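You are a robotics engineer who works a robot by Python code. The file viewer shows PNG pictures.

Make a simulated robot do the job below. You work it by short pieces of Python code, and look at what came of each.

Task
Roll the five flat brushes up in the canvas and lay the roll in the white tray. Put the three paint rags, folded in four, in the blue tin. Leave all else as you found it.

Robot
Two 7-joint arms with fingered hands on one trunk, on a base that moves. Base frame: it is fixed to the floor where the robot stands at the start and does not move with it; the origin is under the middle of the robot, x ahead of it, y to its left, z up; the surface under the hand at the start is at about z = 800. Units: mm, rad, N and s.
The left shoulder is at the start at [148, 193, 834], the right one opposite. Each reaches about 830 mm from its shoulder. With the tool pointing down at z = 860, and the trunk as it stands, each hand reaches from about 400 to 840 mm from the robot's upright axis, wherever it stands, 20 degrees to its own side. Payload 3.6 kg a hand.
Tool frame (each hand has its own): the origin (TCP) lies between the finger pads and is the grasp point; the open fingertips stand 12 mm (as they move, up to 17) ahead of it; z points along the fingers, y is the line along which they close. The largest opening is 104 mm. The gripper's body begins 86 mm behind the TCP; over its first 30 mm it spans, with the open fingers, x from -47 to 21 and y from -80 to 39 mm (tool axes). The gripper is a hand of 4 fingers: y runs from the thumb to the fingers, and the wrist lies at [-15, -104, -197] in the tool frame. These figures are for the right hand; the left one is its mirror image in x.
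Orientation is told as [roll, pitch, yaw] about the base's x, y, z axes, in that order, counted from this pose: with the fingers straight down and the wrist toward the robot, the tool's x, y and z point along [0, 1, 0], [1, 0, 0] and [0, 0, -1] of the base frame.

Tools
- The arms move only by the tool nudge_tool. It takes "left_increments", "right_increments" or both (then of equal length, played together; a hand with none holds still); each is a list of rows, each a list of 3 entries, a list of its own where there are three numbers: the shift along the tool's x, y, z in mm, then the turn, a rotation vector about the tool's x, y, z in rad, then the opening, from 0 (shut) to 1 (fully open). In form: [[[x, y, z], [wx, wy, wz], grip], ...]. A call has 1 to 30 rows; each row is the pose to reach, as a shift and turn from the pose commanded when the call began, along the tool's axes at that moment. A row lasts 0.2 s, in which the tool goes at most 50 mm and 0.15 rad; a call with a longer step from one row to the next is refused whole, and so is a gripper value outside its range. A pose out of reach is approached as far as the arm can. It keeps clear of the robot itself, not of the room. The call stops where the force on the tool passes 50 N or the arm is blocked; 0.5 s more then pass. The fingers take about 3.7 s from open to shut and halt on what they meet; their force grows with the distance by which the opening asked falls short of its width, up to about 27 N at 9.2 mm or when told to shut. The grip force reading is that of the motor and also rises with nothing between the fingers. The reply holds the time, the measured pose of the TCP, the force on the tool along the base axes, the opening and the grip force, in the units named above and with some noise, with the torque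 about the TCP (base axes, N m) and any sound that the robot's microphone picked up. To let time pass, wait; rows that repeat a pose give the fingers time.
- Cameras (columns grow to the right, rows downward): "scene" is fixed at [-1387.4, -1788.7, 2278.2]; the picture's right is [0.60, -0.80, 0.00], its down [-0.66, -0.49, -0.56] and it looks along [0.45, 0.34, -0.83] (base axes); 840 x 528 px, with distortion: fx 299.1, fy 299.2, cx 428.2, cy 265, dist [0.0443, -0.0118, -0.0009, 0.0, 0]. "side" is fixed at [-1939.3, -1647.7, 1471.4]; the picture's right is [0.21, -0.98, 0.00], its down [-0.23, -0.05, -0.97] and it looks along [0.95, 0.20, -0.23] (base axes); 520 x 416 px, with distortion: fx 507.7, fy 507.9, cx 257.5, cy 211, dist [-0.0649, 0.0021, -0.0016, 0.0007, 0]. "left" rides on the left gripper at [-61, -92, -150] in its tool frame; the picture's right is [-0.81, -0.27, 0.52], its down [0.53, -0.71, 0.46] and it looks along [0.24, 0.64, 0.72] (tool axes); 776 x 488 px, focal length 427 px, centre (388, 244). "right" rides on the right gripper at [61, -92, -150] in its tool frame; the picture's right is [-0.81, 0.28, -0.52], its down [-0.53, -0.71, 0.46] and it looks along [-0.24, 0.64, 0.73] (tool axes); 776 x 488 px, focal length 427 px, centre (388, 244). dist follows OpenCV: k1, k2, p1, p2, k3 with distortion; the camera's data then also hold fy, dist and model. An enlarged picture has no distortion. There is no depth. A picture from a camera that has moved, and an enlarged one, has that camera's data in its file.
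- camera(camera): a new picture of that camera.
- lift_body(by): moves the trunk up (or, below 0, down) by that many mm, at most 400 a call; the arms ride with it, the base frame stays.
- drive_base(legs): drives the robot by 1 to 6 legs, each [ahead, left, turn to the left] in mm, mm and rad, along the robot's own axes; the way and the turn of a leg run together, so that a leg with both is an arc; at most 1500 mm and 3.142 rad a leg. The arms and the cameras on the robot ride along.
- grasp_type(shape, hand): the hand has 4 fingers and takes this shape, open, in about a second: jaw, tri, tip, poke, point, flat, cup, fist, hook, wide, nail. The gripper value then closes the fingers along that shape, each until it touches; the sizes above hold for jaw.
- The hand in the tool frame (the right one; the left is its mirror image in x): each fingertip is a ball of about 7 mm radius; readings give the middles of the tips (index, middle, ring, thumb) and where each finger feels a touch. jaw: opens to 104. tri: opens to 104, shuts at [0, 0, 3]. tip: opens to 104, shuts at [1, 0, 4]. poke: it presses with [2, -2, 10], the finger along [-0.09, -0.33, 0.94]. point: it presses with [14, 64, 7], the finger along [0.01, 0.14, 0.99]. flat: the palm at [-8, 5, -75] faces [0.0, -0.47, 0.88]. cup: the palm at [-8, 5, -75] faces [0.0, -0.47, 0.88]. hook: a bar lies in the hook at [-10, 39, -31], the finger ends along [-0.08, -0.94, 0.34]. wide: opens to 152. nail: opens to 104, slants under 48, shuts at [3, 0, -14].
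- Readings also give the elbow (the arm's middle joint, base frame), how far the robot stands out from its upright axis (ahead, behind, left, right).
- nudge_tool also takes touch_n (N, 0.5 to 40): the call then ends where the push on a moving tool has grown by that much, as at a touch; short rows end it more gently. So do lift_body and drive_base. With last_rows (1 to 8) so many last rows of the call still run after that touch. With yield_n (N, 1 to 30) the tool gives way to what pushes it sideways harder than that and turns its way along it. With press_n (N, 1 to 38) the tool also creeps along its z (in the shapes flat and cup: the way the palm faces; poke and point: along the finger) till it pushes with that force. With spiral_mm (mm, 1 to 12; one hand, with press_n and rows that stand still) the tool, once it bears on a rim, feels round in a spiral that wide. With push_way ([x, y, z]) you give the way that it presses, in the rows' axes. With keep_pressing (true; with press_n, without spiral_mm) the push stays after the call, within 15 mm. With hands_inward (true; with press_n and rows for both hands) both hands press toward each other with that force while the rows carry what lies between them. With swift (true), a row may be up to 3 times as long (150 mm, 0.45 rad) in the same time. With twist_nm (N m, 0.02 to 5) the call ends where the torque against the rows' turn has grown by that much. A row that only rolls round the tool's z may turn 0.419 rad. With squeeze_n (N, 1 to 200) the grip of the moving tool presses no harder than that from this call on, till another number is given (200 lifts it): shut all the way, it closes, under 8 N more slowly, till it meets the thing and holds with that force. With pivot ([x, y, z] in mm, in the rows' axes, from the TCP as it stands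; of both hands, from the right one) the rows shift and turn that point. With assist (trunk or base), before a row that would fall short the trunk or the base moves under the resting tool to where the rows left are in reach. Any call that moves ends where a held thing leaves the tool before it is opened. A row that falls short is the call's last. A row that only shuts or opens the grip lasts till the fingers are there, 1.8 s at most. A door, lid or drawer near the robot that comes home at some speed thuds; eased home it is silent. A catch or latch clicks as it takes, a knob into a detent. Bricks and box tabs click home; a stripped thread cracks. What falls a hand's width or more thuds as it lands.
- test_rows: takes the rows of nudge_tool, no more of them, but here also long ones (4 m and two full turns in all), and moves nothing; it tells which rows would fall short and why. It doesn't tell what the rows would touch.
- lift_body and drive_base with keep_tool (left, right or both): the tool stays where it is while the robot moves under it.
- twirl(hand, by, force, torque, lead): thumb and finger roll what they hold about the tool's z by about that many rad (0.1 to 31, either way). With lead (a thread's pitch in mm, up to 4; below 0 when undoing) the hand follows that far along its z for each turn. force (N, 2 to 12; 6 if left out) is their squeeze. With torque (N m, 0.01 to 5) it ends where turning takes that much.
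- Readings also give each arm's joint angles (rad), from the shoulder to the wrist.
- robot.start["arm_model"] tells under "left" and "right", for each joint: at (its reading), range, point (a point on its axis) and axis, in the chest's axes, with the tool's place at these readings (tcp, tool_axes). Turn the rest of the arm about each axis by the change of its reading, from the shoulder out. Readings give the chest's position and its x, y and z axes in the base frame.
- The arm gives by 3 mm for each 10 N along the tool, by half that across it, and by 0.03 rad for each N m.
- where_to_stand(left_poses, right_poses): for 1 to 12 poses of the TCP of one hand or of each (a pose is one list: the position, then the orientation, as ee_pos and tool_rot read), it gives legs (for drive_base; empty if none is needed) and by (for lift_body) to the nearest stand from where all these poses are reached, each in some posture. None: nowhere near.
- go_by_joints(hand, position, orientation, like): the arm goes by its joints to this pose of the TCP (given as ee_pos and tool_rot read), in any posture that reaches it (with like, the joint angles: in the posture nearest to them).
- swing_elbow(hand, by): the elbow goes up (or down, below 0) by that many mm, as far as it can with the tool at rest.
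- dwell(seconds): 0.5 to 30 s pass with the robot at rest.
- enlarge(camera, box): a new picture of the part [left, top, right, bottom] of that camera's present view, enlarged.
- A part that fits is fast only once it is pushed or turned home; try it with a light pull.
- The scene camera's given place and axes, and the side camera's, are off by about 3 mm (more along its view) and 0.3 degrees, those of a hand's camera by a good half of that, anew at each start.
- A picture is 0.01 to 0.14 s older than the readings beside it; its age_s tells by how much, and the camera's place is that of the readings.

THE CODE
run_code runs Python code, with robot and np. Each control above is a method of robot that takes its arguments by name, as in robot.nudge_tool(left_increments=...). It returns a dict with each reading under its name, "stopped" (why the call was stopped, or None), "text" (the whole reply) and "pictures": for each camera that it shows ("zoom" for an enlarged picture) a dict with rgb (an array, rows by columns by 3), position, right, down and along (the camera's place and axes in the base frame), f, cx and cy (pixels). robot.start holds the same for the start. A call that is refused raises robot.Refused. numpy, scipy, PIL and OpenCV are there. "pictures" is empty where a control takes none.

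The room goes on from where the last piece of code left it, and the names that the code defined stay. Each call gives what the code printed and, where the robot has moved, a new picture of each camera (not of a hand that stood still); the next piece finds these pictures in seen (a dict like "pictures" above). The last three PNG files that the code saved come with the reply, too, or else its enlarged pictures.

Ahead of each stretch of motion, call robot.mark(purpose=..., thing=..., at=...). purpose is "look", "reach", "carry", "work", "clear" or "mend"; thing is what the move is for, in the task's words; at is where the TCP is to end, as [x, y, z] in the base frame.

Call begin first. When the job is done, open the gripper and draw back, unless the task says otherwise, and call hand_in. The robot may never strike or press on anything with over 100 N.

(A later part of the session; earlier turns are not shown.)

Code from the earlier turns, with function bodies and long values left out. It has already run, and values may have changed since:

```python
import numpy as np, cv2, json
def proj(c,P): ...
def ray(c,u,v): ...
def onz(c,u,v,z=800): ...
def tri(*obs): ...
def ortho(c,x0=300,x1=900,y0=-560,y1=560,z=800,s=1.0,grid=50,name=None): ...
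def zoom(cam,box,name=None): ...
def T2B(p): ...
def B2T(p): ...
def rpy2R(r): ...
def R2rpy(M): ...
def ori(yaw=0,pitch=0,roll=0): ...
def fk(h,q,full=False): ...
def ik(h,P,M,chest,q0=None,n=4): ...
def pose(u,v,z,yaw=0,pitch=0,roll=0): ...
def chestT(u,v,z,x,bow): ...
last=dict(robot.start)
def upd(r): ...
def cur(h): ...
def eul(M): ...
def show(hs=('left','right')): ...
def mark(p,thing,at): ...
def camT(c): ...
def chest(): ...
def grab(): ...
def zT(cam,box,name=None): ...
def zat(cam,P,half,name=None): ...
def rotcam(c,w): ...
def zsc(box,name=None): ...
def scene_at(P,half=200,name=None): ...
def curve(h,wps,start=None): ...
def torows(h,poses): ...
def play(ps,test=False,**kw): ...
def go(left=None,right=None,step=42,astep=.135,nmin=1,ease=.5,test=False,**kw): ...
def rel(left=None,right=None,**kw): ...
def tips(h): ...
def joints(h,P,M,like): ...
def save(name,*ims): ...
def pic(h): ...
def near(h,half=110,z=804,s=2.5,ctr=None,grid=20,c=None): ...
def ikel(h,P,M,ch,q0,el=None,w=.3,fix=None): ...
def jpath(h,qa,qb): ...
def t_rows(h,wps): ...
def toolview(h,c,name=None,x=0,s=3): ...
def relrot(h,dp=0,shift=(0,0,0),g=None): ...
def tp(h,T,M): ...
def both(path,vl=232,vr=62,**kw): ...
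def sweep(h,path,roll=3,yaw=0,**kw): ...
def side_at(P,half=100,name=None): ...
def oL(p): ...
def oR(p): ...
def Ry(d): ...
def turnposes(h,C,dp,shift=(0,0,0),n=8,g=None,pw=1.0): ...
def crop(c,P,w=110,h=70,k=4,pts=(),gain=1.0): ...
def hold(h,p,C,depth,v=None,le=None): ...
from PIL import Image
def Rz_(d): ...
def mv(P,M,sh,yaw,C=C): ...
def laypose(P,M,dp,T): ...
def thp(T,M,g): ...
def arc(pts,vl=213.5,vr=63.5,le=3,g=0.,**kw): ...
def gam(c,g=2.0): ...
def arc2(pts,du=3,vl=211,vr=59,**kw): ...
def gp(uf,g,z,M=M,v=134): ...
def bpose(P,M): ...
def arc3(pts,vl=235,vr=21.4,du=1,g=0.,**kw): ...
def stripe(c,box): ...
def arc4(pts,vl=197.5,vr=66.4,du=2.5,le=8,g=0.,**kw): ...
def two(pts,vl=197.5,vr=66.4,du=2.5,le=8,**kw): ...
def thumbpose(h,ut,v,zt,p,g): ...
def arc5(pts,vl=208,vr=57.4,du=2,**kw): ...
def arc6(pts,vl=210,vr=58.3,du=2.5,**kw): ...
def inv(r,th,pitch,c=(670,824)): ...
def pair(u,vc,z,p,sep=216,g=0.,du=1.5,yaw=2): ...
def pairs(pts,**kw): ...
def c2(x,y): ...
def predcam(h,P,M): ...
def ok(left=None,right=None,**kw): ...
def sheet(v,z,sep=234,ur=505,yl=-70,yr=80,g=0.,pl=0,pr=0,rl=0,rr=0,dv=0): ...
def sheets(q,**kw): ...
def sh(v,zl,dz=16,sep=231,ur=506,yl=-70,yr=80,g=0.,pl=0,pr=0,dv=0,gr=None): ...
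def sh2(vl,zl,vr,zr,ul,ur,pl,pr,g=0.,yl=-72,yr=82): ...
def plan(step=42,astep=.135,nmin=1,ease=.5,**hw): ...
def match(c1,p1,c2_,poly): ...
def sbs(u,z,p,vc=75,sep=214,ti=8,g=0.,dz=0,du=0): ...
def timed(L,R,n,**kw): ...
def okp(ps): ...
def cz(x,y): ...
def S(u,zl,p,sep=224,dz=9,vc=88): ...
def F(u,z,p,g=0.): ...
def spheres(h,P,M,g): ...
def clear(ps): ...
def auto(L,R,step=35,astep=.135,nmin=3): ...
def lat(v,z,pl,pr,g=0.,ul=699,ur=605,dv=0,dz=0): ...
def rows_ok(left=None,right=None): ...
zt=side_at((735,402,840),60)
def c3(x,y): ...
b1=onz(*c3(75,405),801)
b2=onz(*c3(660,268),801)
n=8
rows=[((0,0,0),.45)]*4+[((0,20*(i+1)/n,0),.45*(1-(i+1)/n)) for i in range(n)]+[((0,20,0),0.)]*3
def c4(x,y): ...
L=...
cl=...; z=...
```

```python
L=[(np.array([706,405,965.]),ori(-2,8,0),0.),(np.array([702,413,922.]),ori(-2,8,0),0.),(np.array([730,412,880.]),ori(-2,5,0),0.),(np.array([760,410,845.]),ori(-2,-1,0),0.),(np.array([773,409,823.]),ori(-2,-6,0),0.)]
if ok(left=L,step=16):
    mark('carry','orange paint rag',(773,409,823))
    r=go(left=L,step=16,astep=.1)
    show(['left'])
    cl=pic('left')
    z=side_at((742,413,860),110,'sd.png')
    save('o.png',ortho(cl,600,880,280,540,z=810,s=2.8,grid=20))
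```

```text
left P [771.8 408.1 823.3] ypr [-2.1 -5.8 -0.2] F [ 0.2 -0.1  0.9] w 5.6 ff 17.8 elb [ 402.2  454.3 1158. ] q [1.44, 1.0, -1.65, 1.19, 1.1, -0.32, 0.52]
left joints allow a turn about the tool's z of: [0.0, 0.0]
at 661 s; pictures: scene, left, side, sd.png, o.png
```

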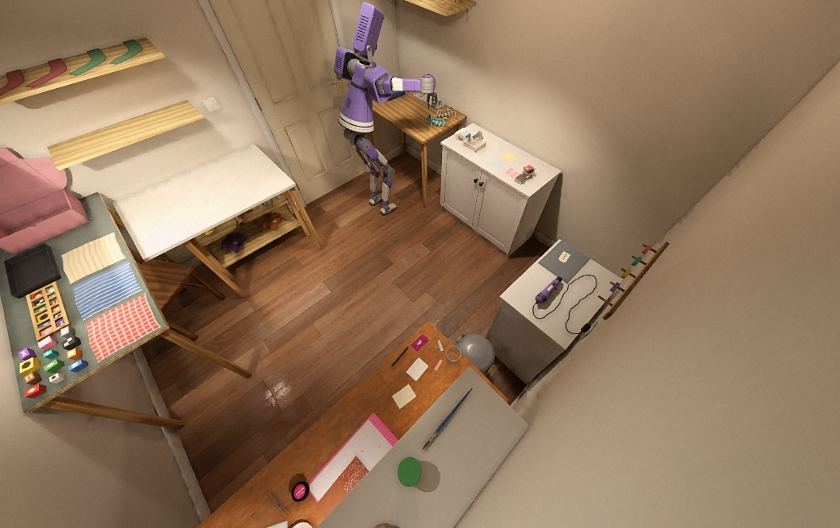

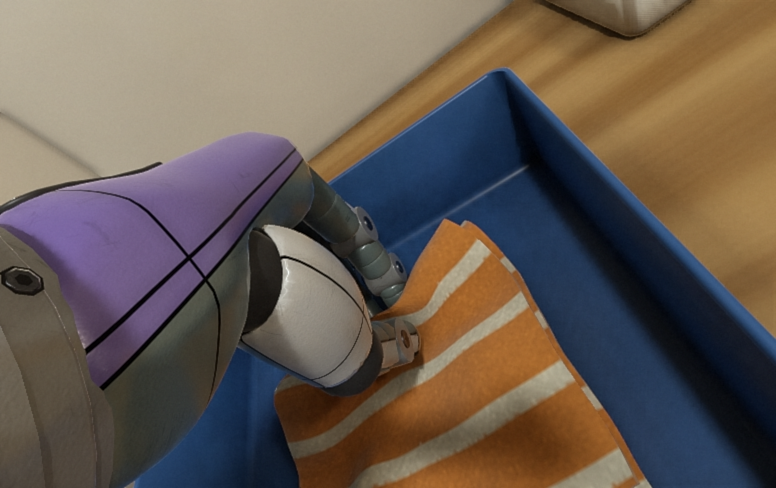

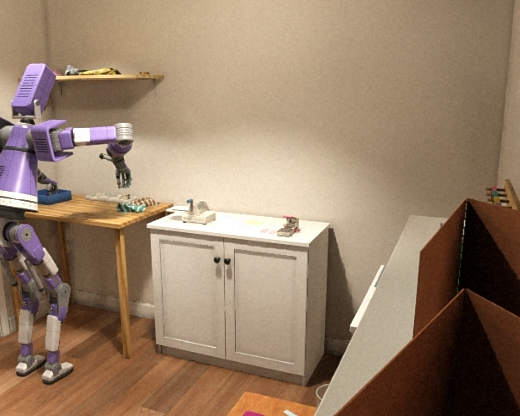

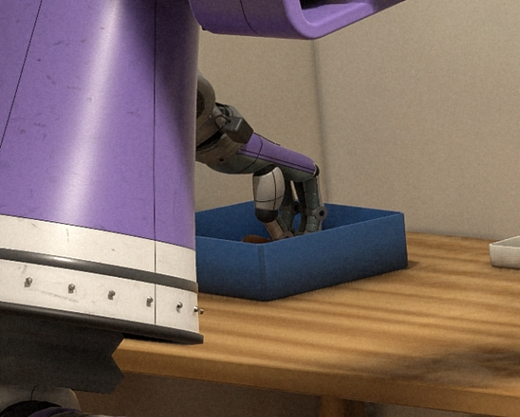

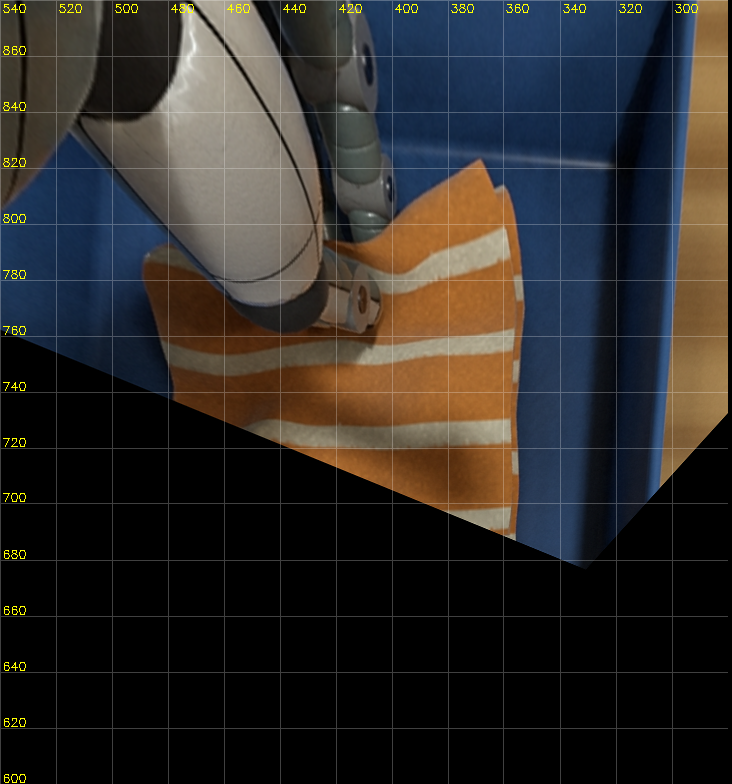

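```python
mark('clear','orange paint rag',(715,400,945))
r=rel(left=[((0,0,0),0.1),((-1,0,2),0.22),((-1,0,8),0.24)])
r=go(left=[(np.array([765,408,870.]),ori(-2,-2,0),0.24),(np.array([715,400,945.]),ori(-5,14,0),0.24)],step=30)
show(['left'])
cl=pic('left')
zl=zat('left',(742,413,815),115,'a.png')
save('o.png',ortho(cl,600,880,280,540,z=810,s=2.8,grid=20))
```

```text
left P [714.3 399.8 944.8] ypr [-4.7 13.9 -0.3] F [ 0.6 -0.7  0.1] w 23.7 ff 0.0 elb [ 384.5  478.6 1223. ] q [1.75, 1.14, -1.63, 1.45, 1.42, -0.97, 0.27]
left joints allow a turn about the tool's z of: [1.047, -2.269]
at 664 s; pictures: scene, left, side, a.png, o.png
```

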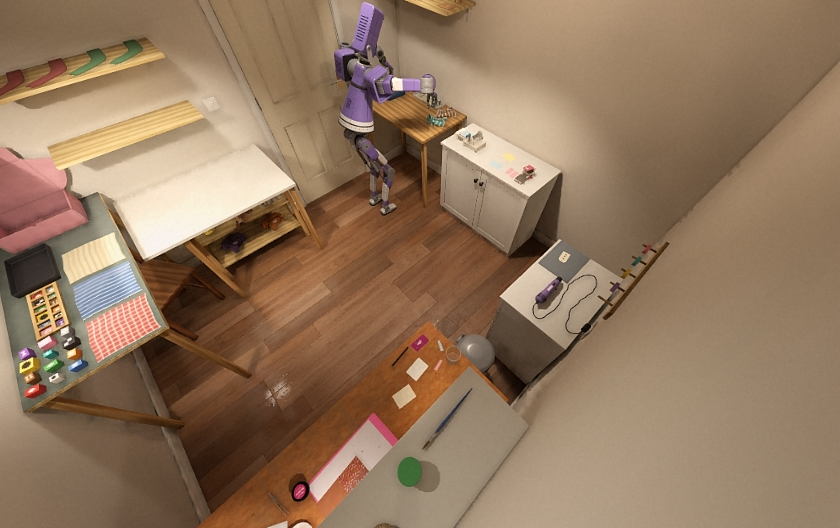

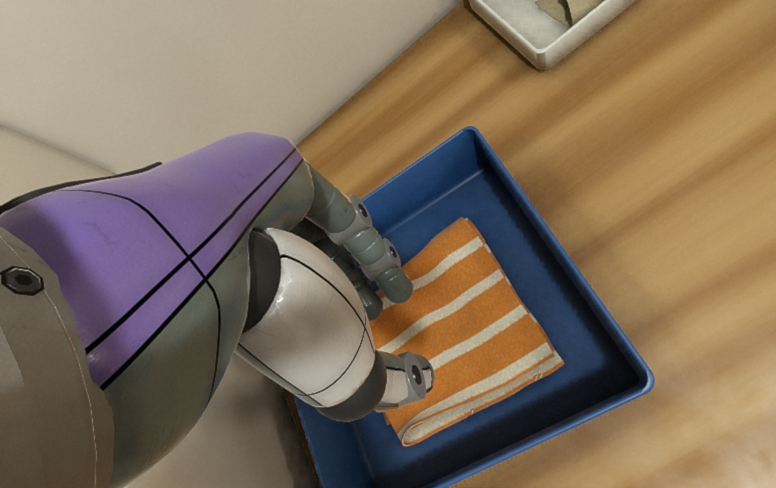

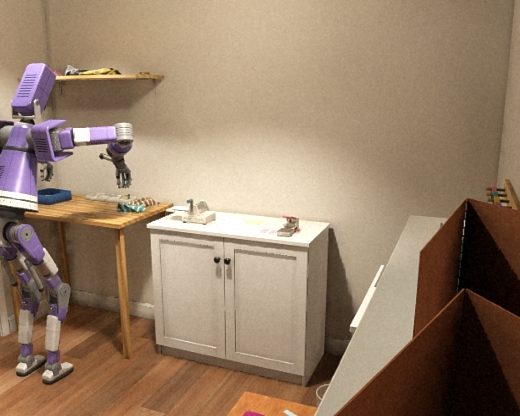

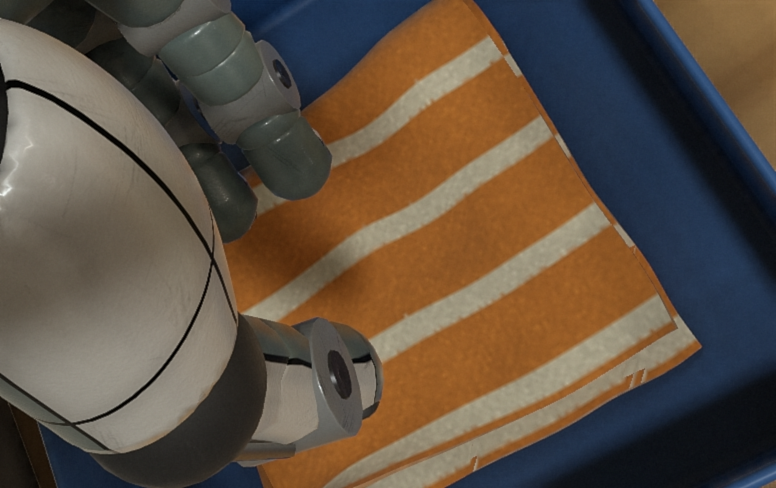

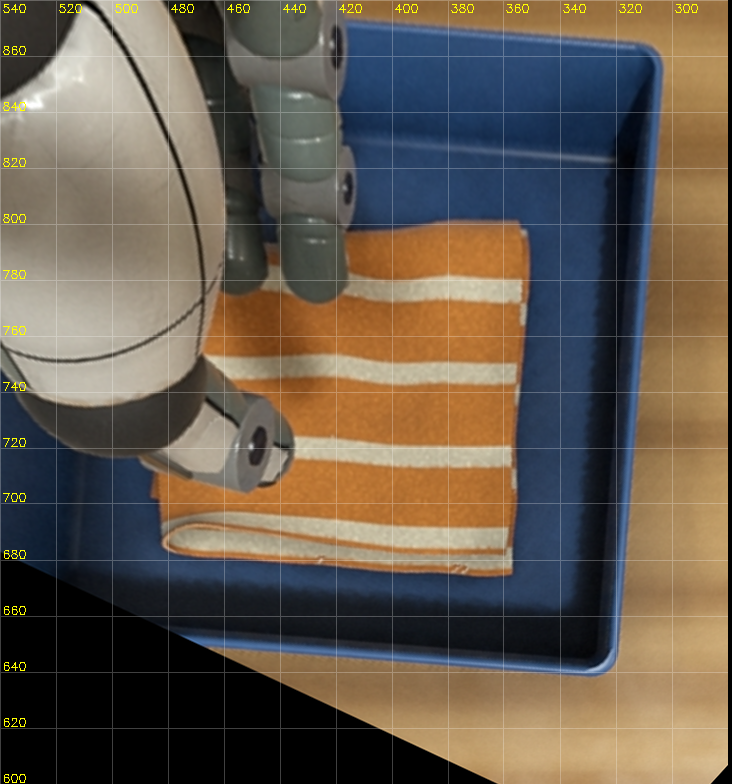

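```python
crT0=pic('right')
Rt=[(np.array([745,-232,915.]),ori(30,2,0),0.25),(np.array([800,-250,868.]),ori(52,-5,0),0.2)]
Lw=[(np.array([700,280,955.]),ori(-12,2,-22),0.22),(np.array([690,150,955.]),ori(-20,-6,-50),0.2)]
if ok(Lw,Rt+[(np.array([810,-250,815.]),ori(52,-5,0),0.2)],step=36):
    mark('reach','teal paint rag',(800,-250,868))
    r=go(Lw,Rt,step=36)
    show(['left','right'])
    zr=zat('right',(805,-250,815),60,'a.png')
    z=side_at((800,-250,815),40)
    save('c.png',cv2.resize(z['rgb'][150:270,160:360],None,fx=5,fy=5,interpolation=cv2.INTER_CUBIC))
    cc=scene_at((800,-250,815),40)
    save('b.png',cv2.resize(cc['rgb'][200:330,320:520],None,fx=5,fy=5,interpolation=cv2.INTER_CUBIC))
```

```text
left P [689.8 150.2 955.2] ypr [-20.2  -5.9 -49.7] F [ 0.7 -0.4 -0.7] w 20.7 ff 0.0 elb [ 385.2  458.4 1144. ] q [1.27, 1.02, -1.27, 1.57, 2.34, -0.57, -0.29]
right P [ 800.7 -249.1  868. ] ypr [52.4 -5.2  0.1] F [ 0.2 -0.4  0.1] w 22.5 ff 0.1 elb [ 468.9 -364.9 1160. ] q [1.55, 0.73, -1.58, 0.86, 2.27, -0.77, -1.2]
left joints allow a turn about the tool's z of: [1.396, -2.967] | right joints allow a turn about the tool's z of: [0.349, -0.175]
at 666 s; pictures: scene, right, left, side, a.png, c.png, b.png
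```

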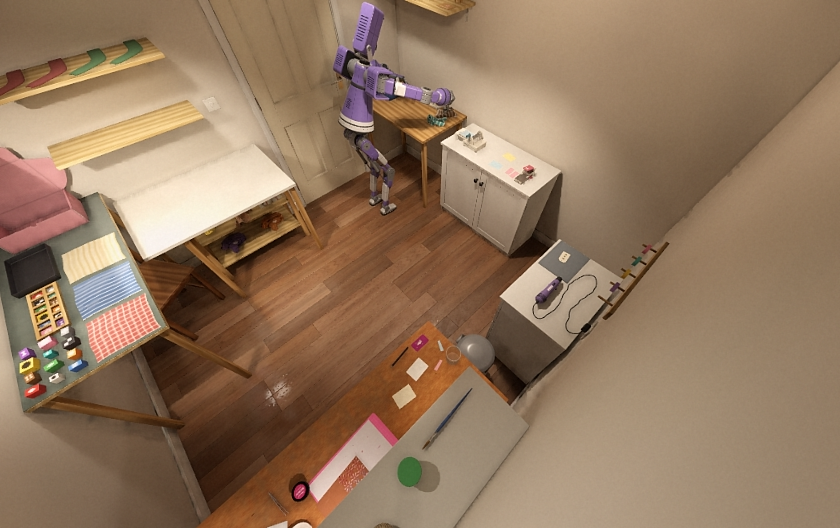

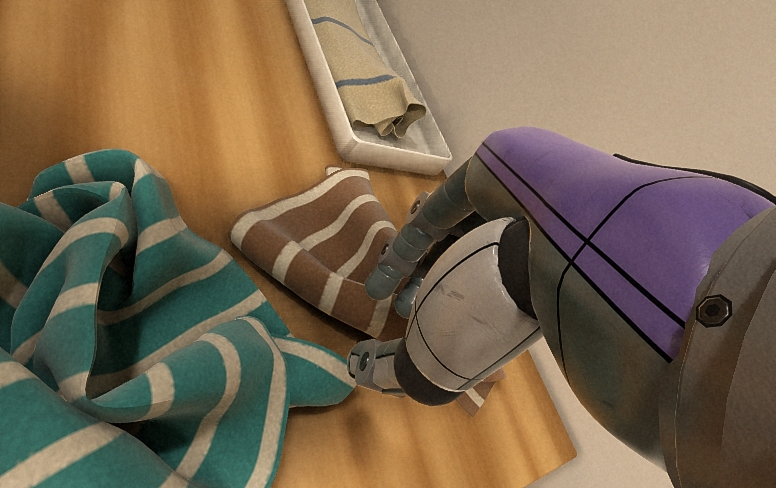

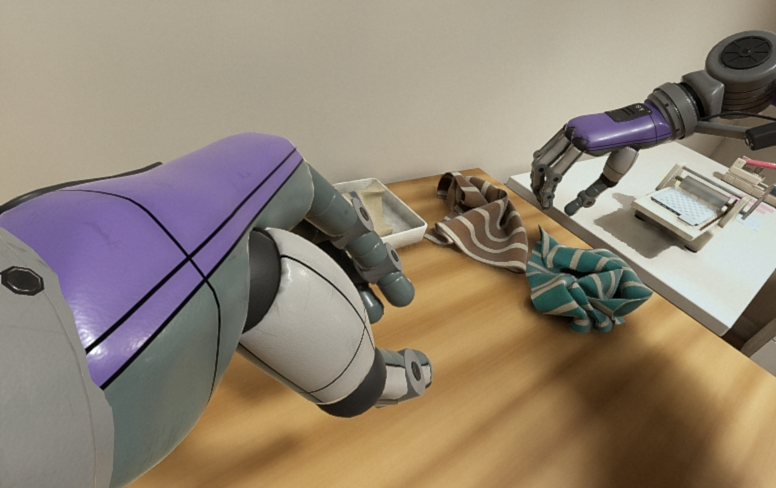

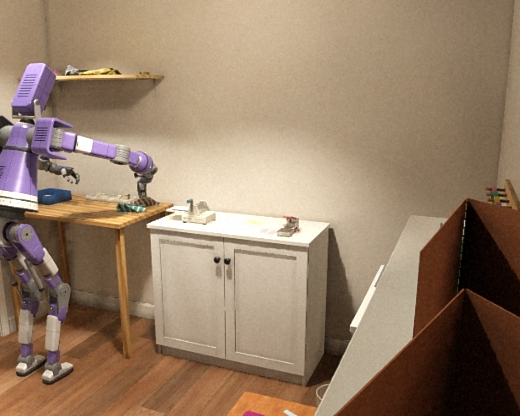

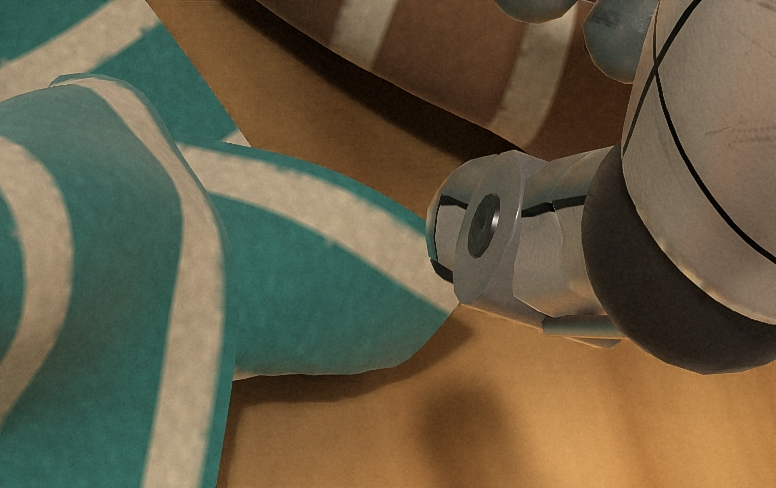

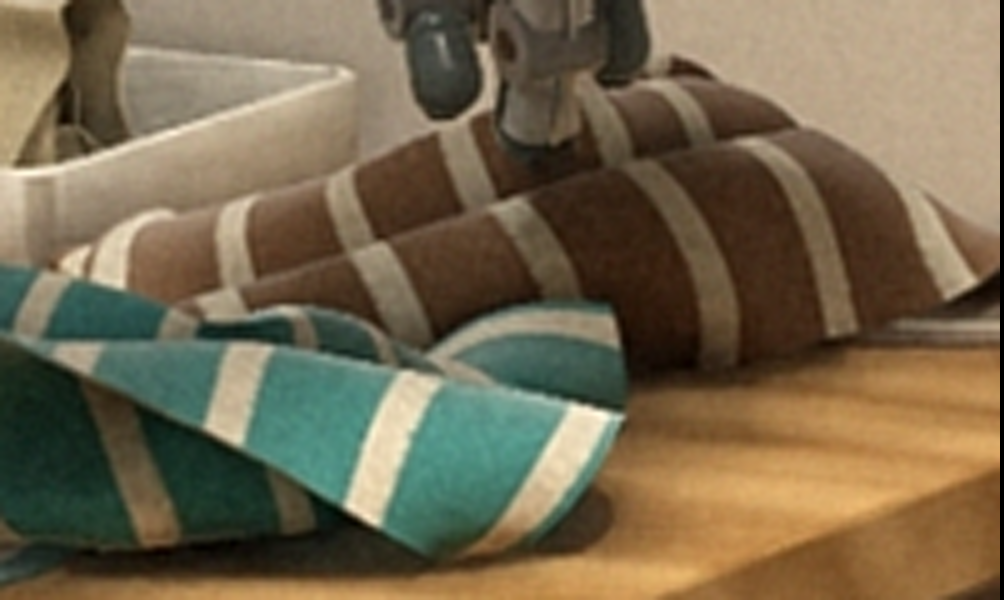

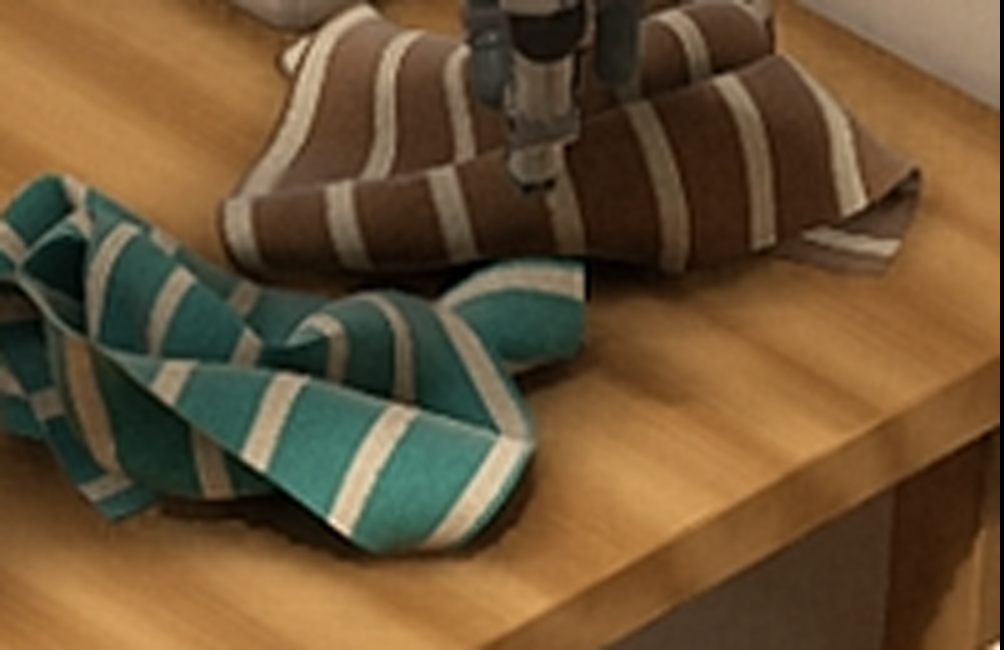

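```python
show(['left','right'])
```

```text
left P [689.8 150.2 955.2] ypr [-20.2  -5.9 -49.7] F [ 0.7 -0.4 -0.7] w 20.7 ff 0.0 elb [ 385.2  458.4 1144. ] q [1.27, 1.02, -1.27, 1.57, 2.34, -0.57, -0.29]
right P [ 800.7 -249.1  868. ] ypr [52.4 -5.2  0.1] F [ 0.2 -0.4  0.1] w 22.5 ff 0.1 elb [ 468.9 -364.9 1160. ] q [1.55, 0.73, -1.58, 0.86, 2.27, -0.77, -1.2]
left joints allow a turn about the tool's z of: [1.396, -2.967] | right joints allow a turn about the tool's z of: [0.349, -0.175]
at 666 s; pictures: none, as the robot has not moved
```

```python
cR=pic('right'); cL=pic('left')
im=cR['rgb'].copy()
for P,col in [((821,-257,821),(255,0,0)),((808,-251,816),(0,255,0)),((800,-265,805),(255,255,0))]:
    uv,z=proj(cR,np.array(P,float)); cv2.circle(im,(int(uv[0]),int(uv[1])),3,col,1)
Image.fromarray(im).resize((1164,732)).save('a.png')
z=zat('right',np.array([810,-252,815.]),55,'b.png')
sc=scene_at(np.array([780,-200,805.]),260,'c.png') if 'scene_at' in globals() else None
print(tips('right'))
```

```text
[[ 806.  -230.9  865.8]
 [ 821.  -241.6  865.4]
 [ 834.5 -252.3  869.7]
 [ 790.4 -262.6  863.8]]
at 666 s; pictures: a.png, b.png, c.png
```

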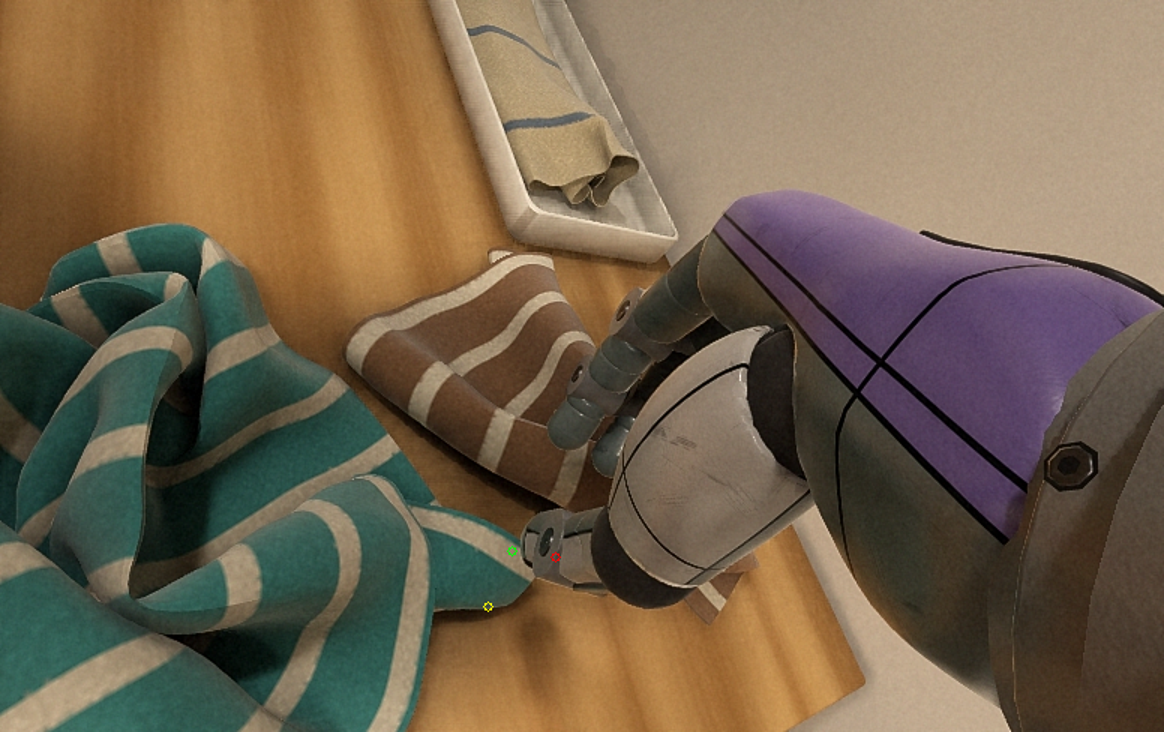

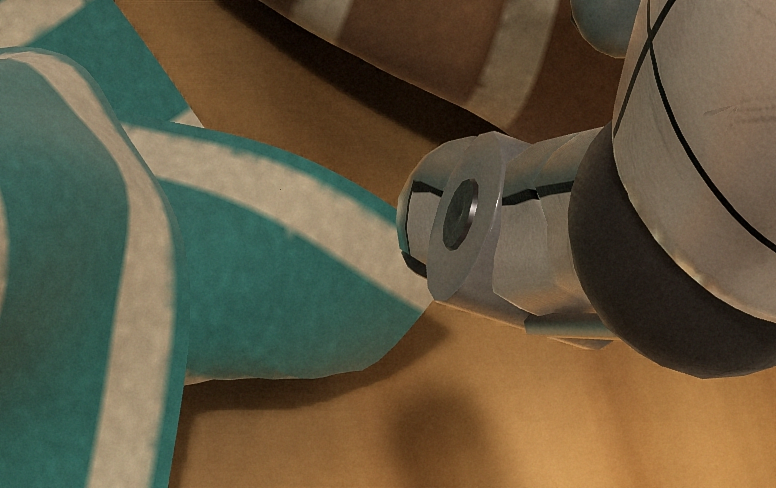

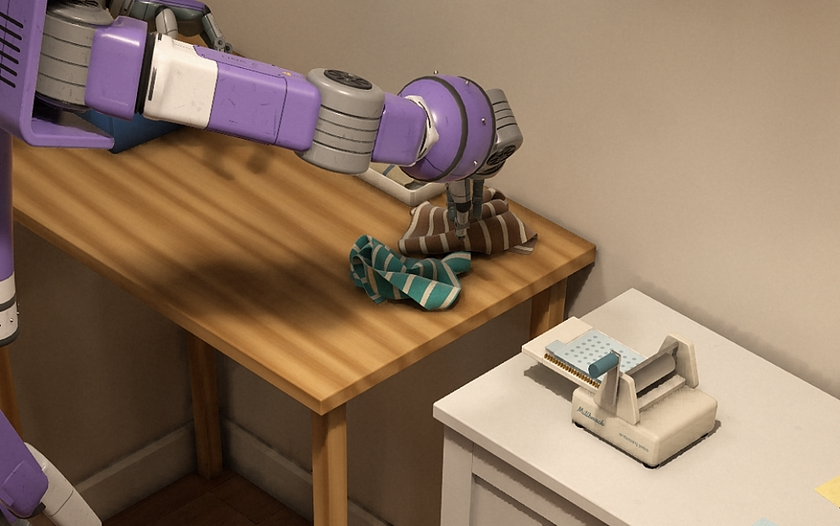

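```python
mark('reach','teal paint rag',(809,-250,815))
R=[((806,-250,840),ori(52,-5,0),.27),((809,-250,815),ori(52,-5,0),.27)]
if ok(None,R,step=18):
    go(None,R,step=18,touch_n=6)
show(['right']); print(tips('right'))
z=zat('right',np.array([810,-252,815.]),60,'b.png')
scene_at(np.array([810,-250,815.]),90,'c.png')
```

```text
right P [ 808.4 -250.8  815.4] ypr [51.8 -4.7  0.1] F [ 0.4 -0.5  0.6] w 29.5 ff 0.0 elb [ 486.1 -314.1 1124. ] q [1.44, 0.54, -1.47, 0.5, 2.31, -0.85, -1.41]
right joints allow a turn about the tool's z of: [0.349, 0.0]
[[ 816.3 -230.   813.2]
 [ 830.2 -240.5  813.4]
 [ 843.2 -250.7  816.3]
 [ 795.5 -267.1  810.2]]
at 669 s; pictures: scene, right, side, b.png, c.png
```

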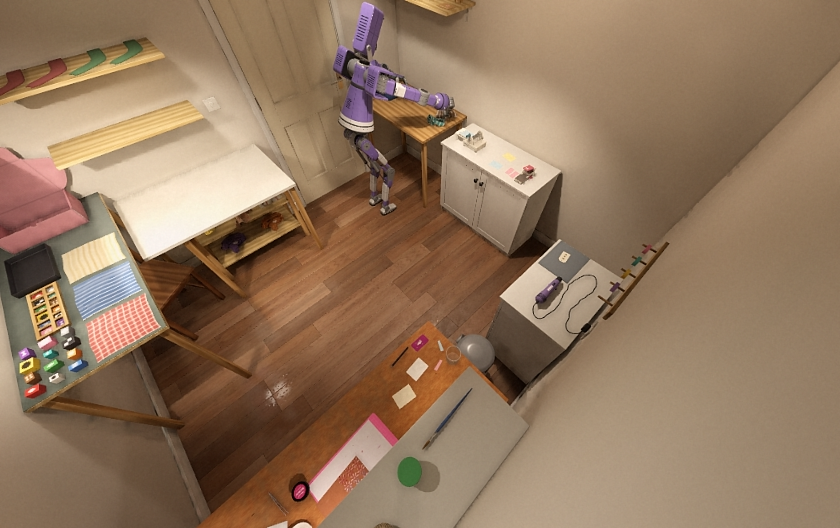

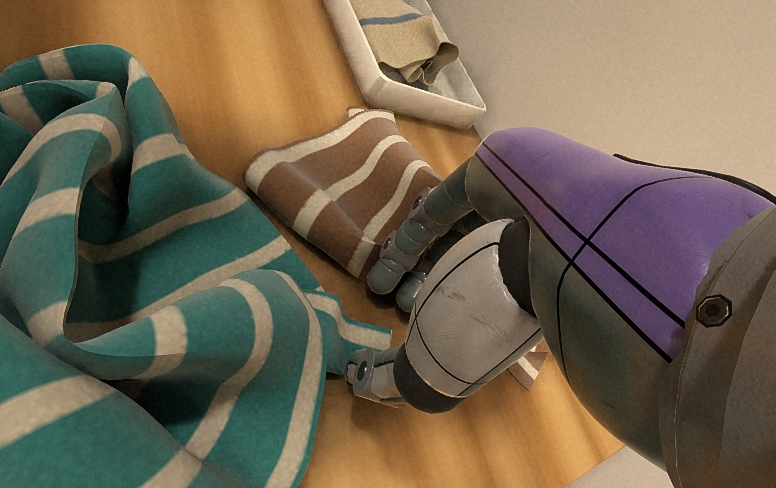

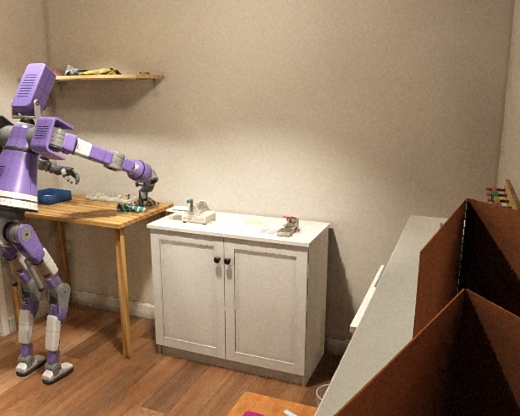

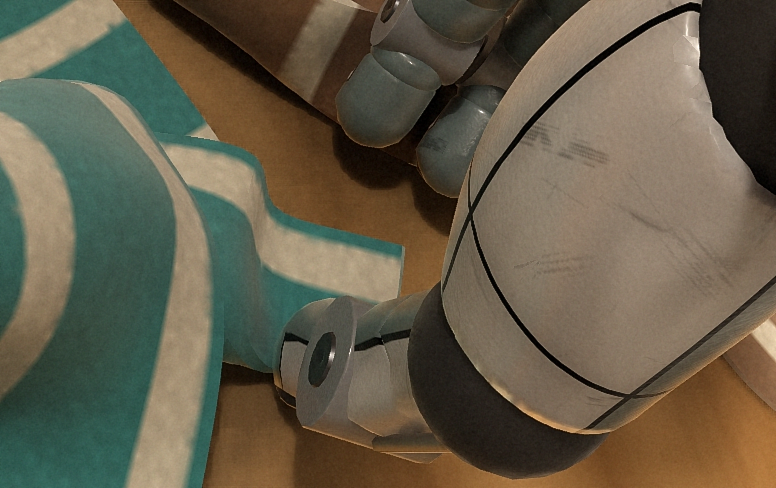

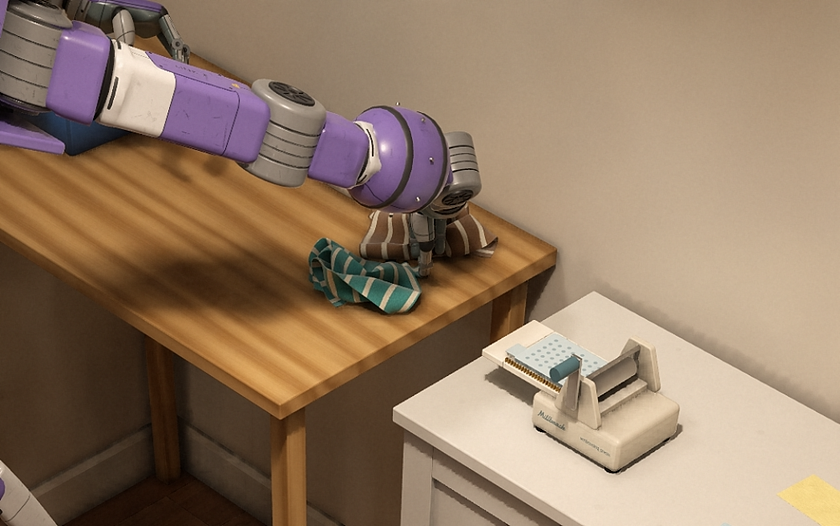

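```python
for zz in (803,808,813,818):
    print(zz,[onz(z,x,y,zz).round(0)[:2] for x,y in [(404,246),(398,298),(272,212),(255,158),(165,135),(275,370)]])
cs=scene_at(np.array([810,-255,810.]),45,'c.png')
z2=zat('right',np.array([808,-255,808.]),30,'b.png')
```

```text
803 [array([ 822., -249.]), array([ 818., -257.]), array([ 799., -240.]), array([ 799., -231.]), array([ 784., -225.]), array([ 791., -264.])]
808 [array([ 818., -250.]), array([ 814., -259.]), array([ 796., -242.]), array([ 795., -233.]), array([ 781., -228.]), array([ 788., -265.])]
813 [array([ 814., -252.]), array([ 810., -260.]), array([ 792., -244.]), array([ 792., -235.]), array([ 778., -230.]), array([ 785., -266.])]
818 [array([ 810., -253.]), array([ 806., -261.]), array([ 789., -245.]), array([ 789., -237.]), array([ 775., -232.]), array([ 782., -267.])]
at 669 s; pictures: c.png, b.png
```

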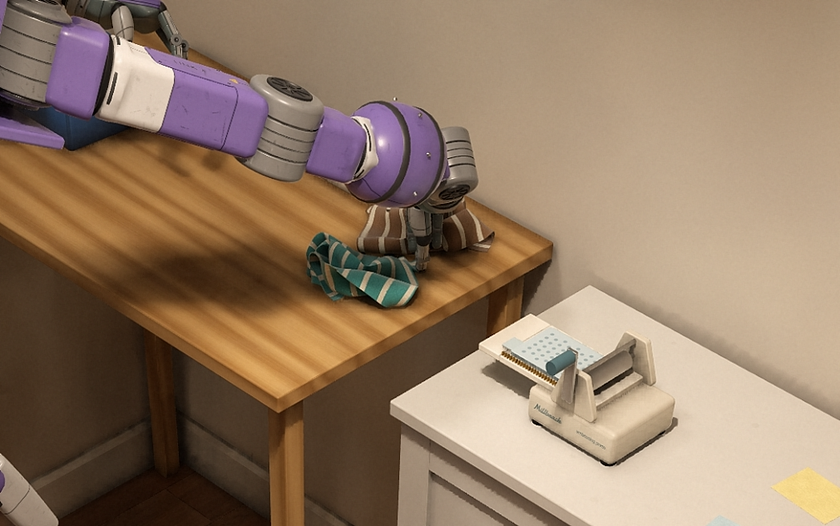

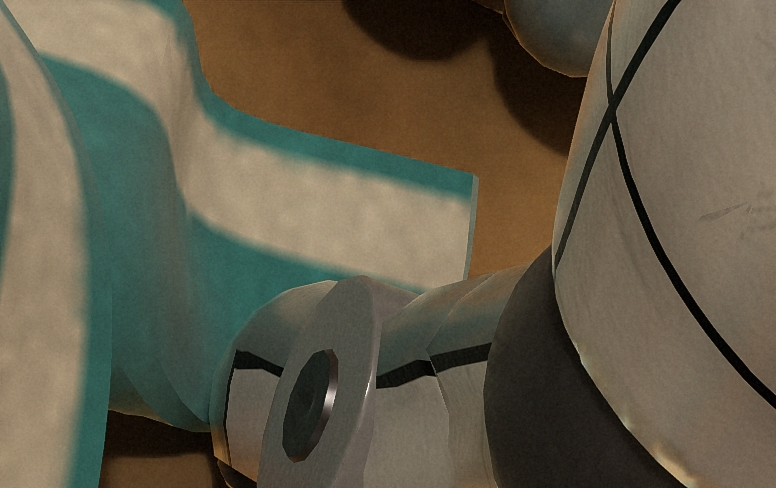

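```python
cL=pic('left'); uv,zz=proj(cL,np.array([815,-250,806.])); print(uv,zz)
Image.fromarray(cL['rgb']).save('a.png')
try:
    zl=zat('left',np.array([810,-250,808.]),40,'b.png')
except Exception as e: print(e)
side_at(np.array([810,-255,810.]),60,'c.png')
```

```text
[530.4 234. ] 582.4523318845927
at 669 s; pictures: a.png, b.png, c.png
```

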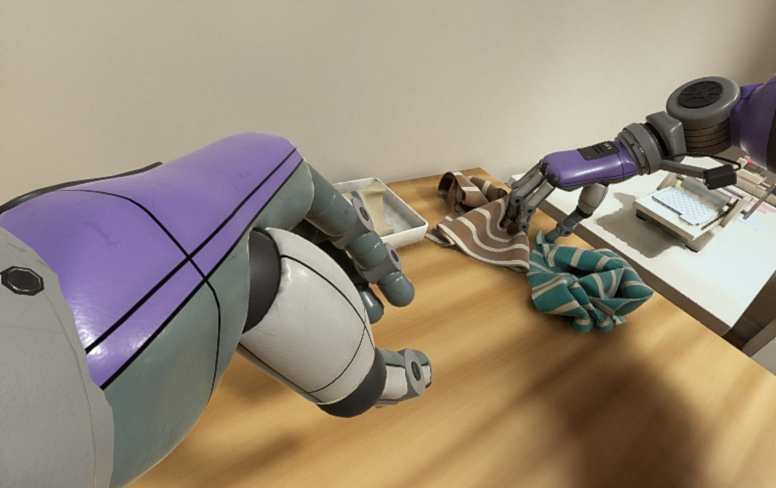

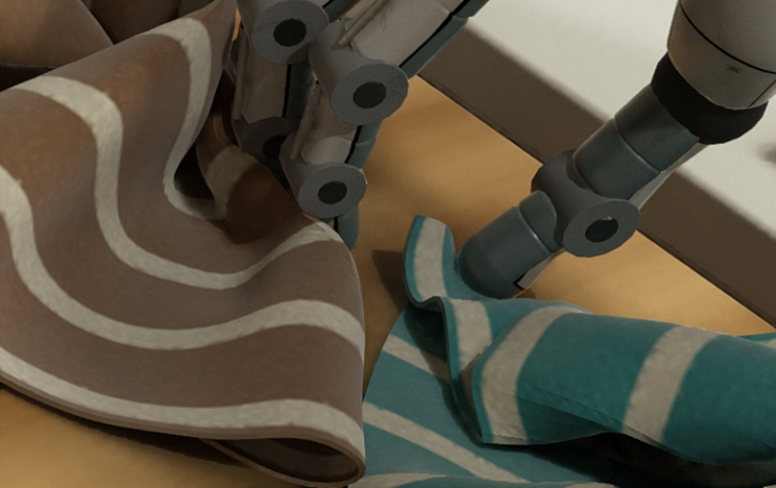

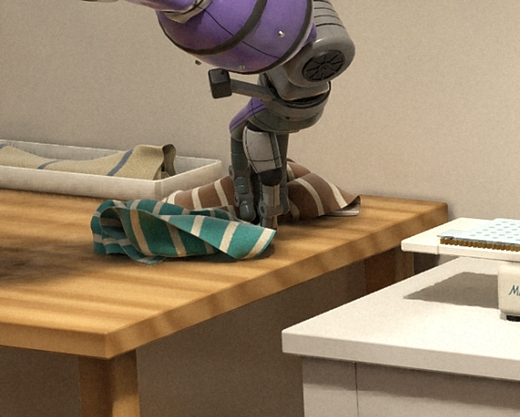

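```python
print(tri((z2,476,175),(zl,416,215)))
print(tri((z2,210,92),(zl,408,290)))
print(match(z2,(340,135),zl,[(416,215),(407,250),(406,280),(412,300)]))
```

```text
(array([ 810.7, -252.9,  815.9]), [np.float64(0.8394323718514214), np.float64(0.8394323718515908)])
(array([ 797.8, -240.1,  806.6]), [np.float64(0.7056368651972127), np.float64(0.7056368651974996)])
(array([ 804.9, -246.3,  810.3]), np.float64(0.0))
at 669 s; pictures: none, as the robot has not moved
```

```python
mark('reach','teal paint rag',(804,-249,812.5))
R=[((805,-248.5,812.5),ori(52,-1,0),.26),((803.5,-250,812.5),ori(52,-1,0),.12),((803,-250.5,812.5),ori(52,-1,0),0)]
if ok(None,R,nmin=7):
    go(None,R,nmin=7,squeeze_n=18)
    rel(right=[((0,0,0),0)])
show(['right']); print(tips('right')); print(last.get('right_touches'), [k for k in last if 'right' in k])
z2=zat('right',np.array([805,-250,810.]),35,'b.png')
zl=zat('left',np.array([805,-250,810.]),40,'c.png')
```

```text
right P [ 803.  -250.9  813.5] ypr [51.7 -1.3 -0.2] F [-0.3 -1.1  3.7] w 0.0 ff 18.2 elb [ 485.2 -320.3 1129. ] q [1.46, 0.56, -1.53, 0.57, 2.25, -0.82, -1.31]
left_mean force: [0.66, -0.57, -0.52] | right_mean force: [-0.5, -0.75, 4.4] | right joints allow a turn about the tool's z of: [0.349, 0.0]
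[[ 799.  -244.8  809.7]
 [ 811.3 -257.5  809.8]
 [ 824.5 -268.   813.6]
 [ 799.2 -256.7  808.7]]
None ['right_ee_pos', 'right_tool_rot', 'right_force', 'right_torque', 'right_width', 'right_finger_force', 'right_shape', 'right_fingertips', 'right_joint angles', 'right_elbow', "right joints allow a turn about the tool's z of", 'right_mean force', 'right_touch', 'right hand out of reach, approached as far as the arm can', 'stopped in row 11 (right hand)', 'stopped in row 4 (right hand)']
at 672 s; pictures: scene, right, side, b.png, c.png
```

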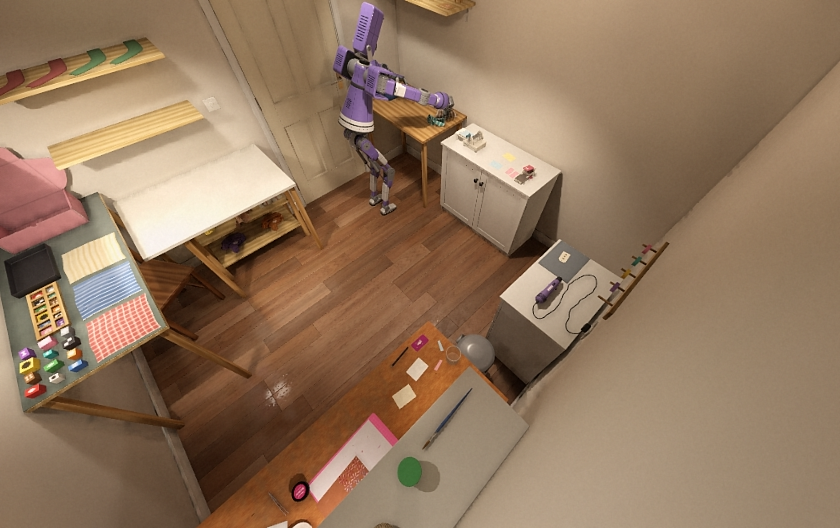

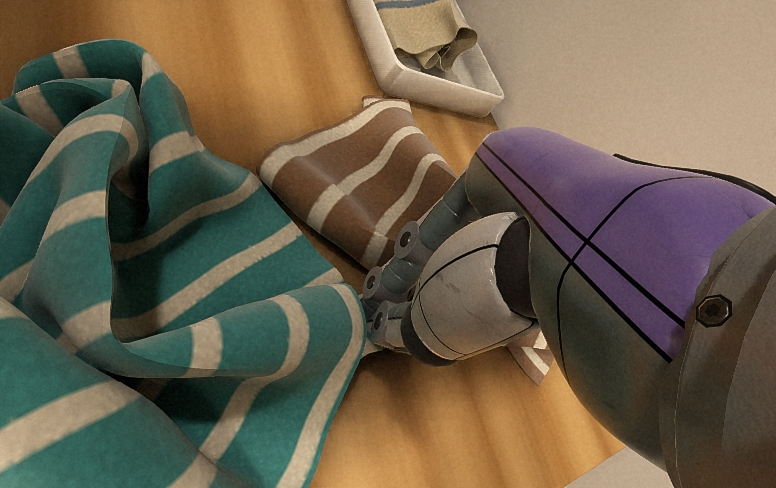

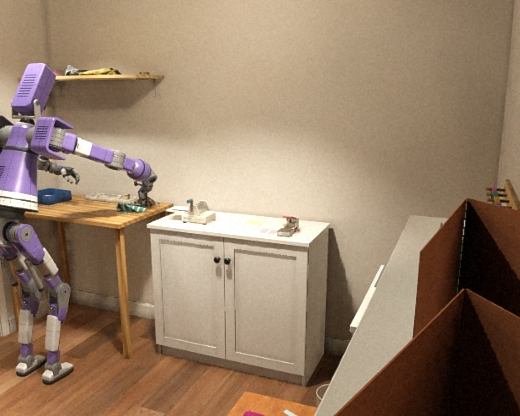

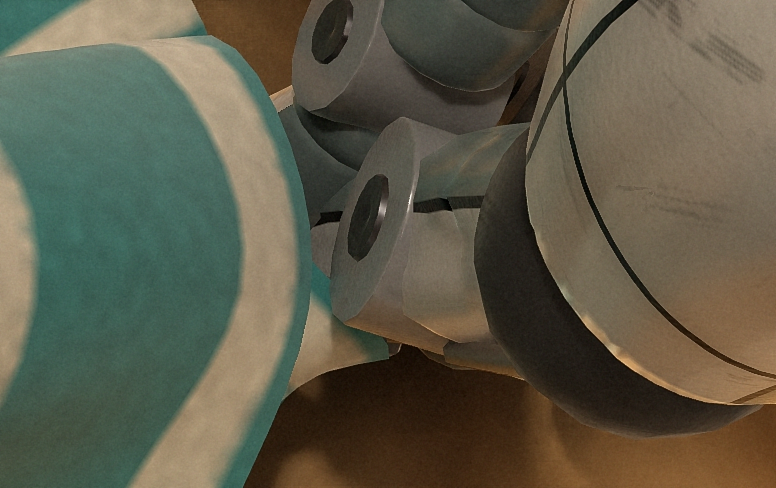

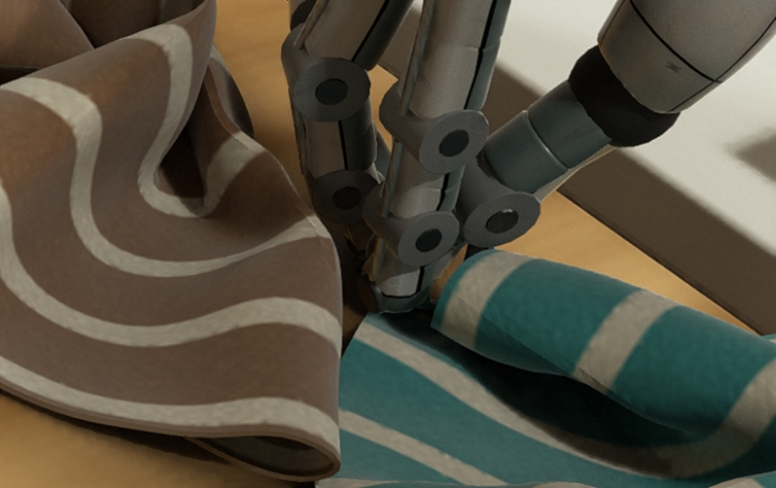

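```python
mark('carry','teal paint rag',(792,-243,850))
go(None,[((800,-249,826),ori(52,-1,0),0),((792,-243,850),ori(50,-1,0),0)],step=12)
show(['right']); print(tips('right'))
z2=zat('right',np.array([790,-245,835.]),55,'b.png')
zl=zat('left',np.array([790,-245,830.]),60,'c.png')
```

```text
right P [ 791.9 -242.5  848.3] ypr [50.1 -0.7  0.2] F [ 0.3 -0.7  0.1] w 0.0 ff 17.7 elb [ 472.3 -361.3 1162. ] q [1.57, 0.72, -1.68, 0.91, 2.19, -0.71, -1.05]
right joints allow a turn about the tool's z of: [0.175, -0.349]
[[ 788.1 -236.4  844.5]
 [ 800.  -249.4  844.6]
 [ 813.  -260.2  848.2]
 [ 793.  -244.   846.8]]
at 673 s; pictures: scene, right, side, b.png, c.png
```

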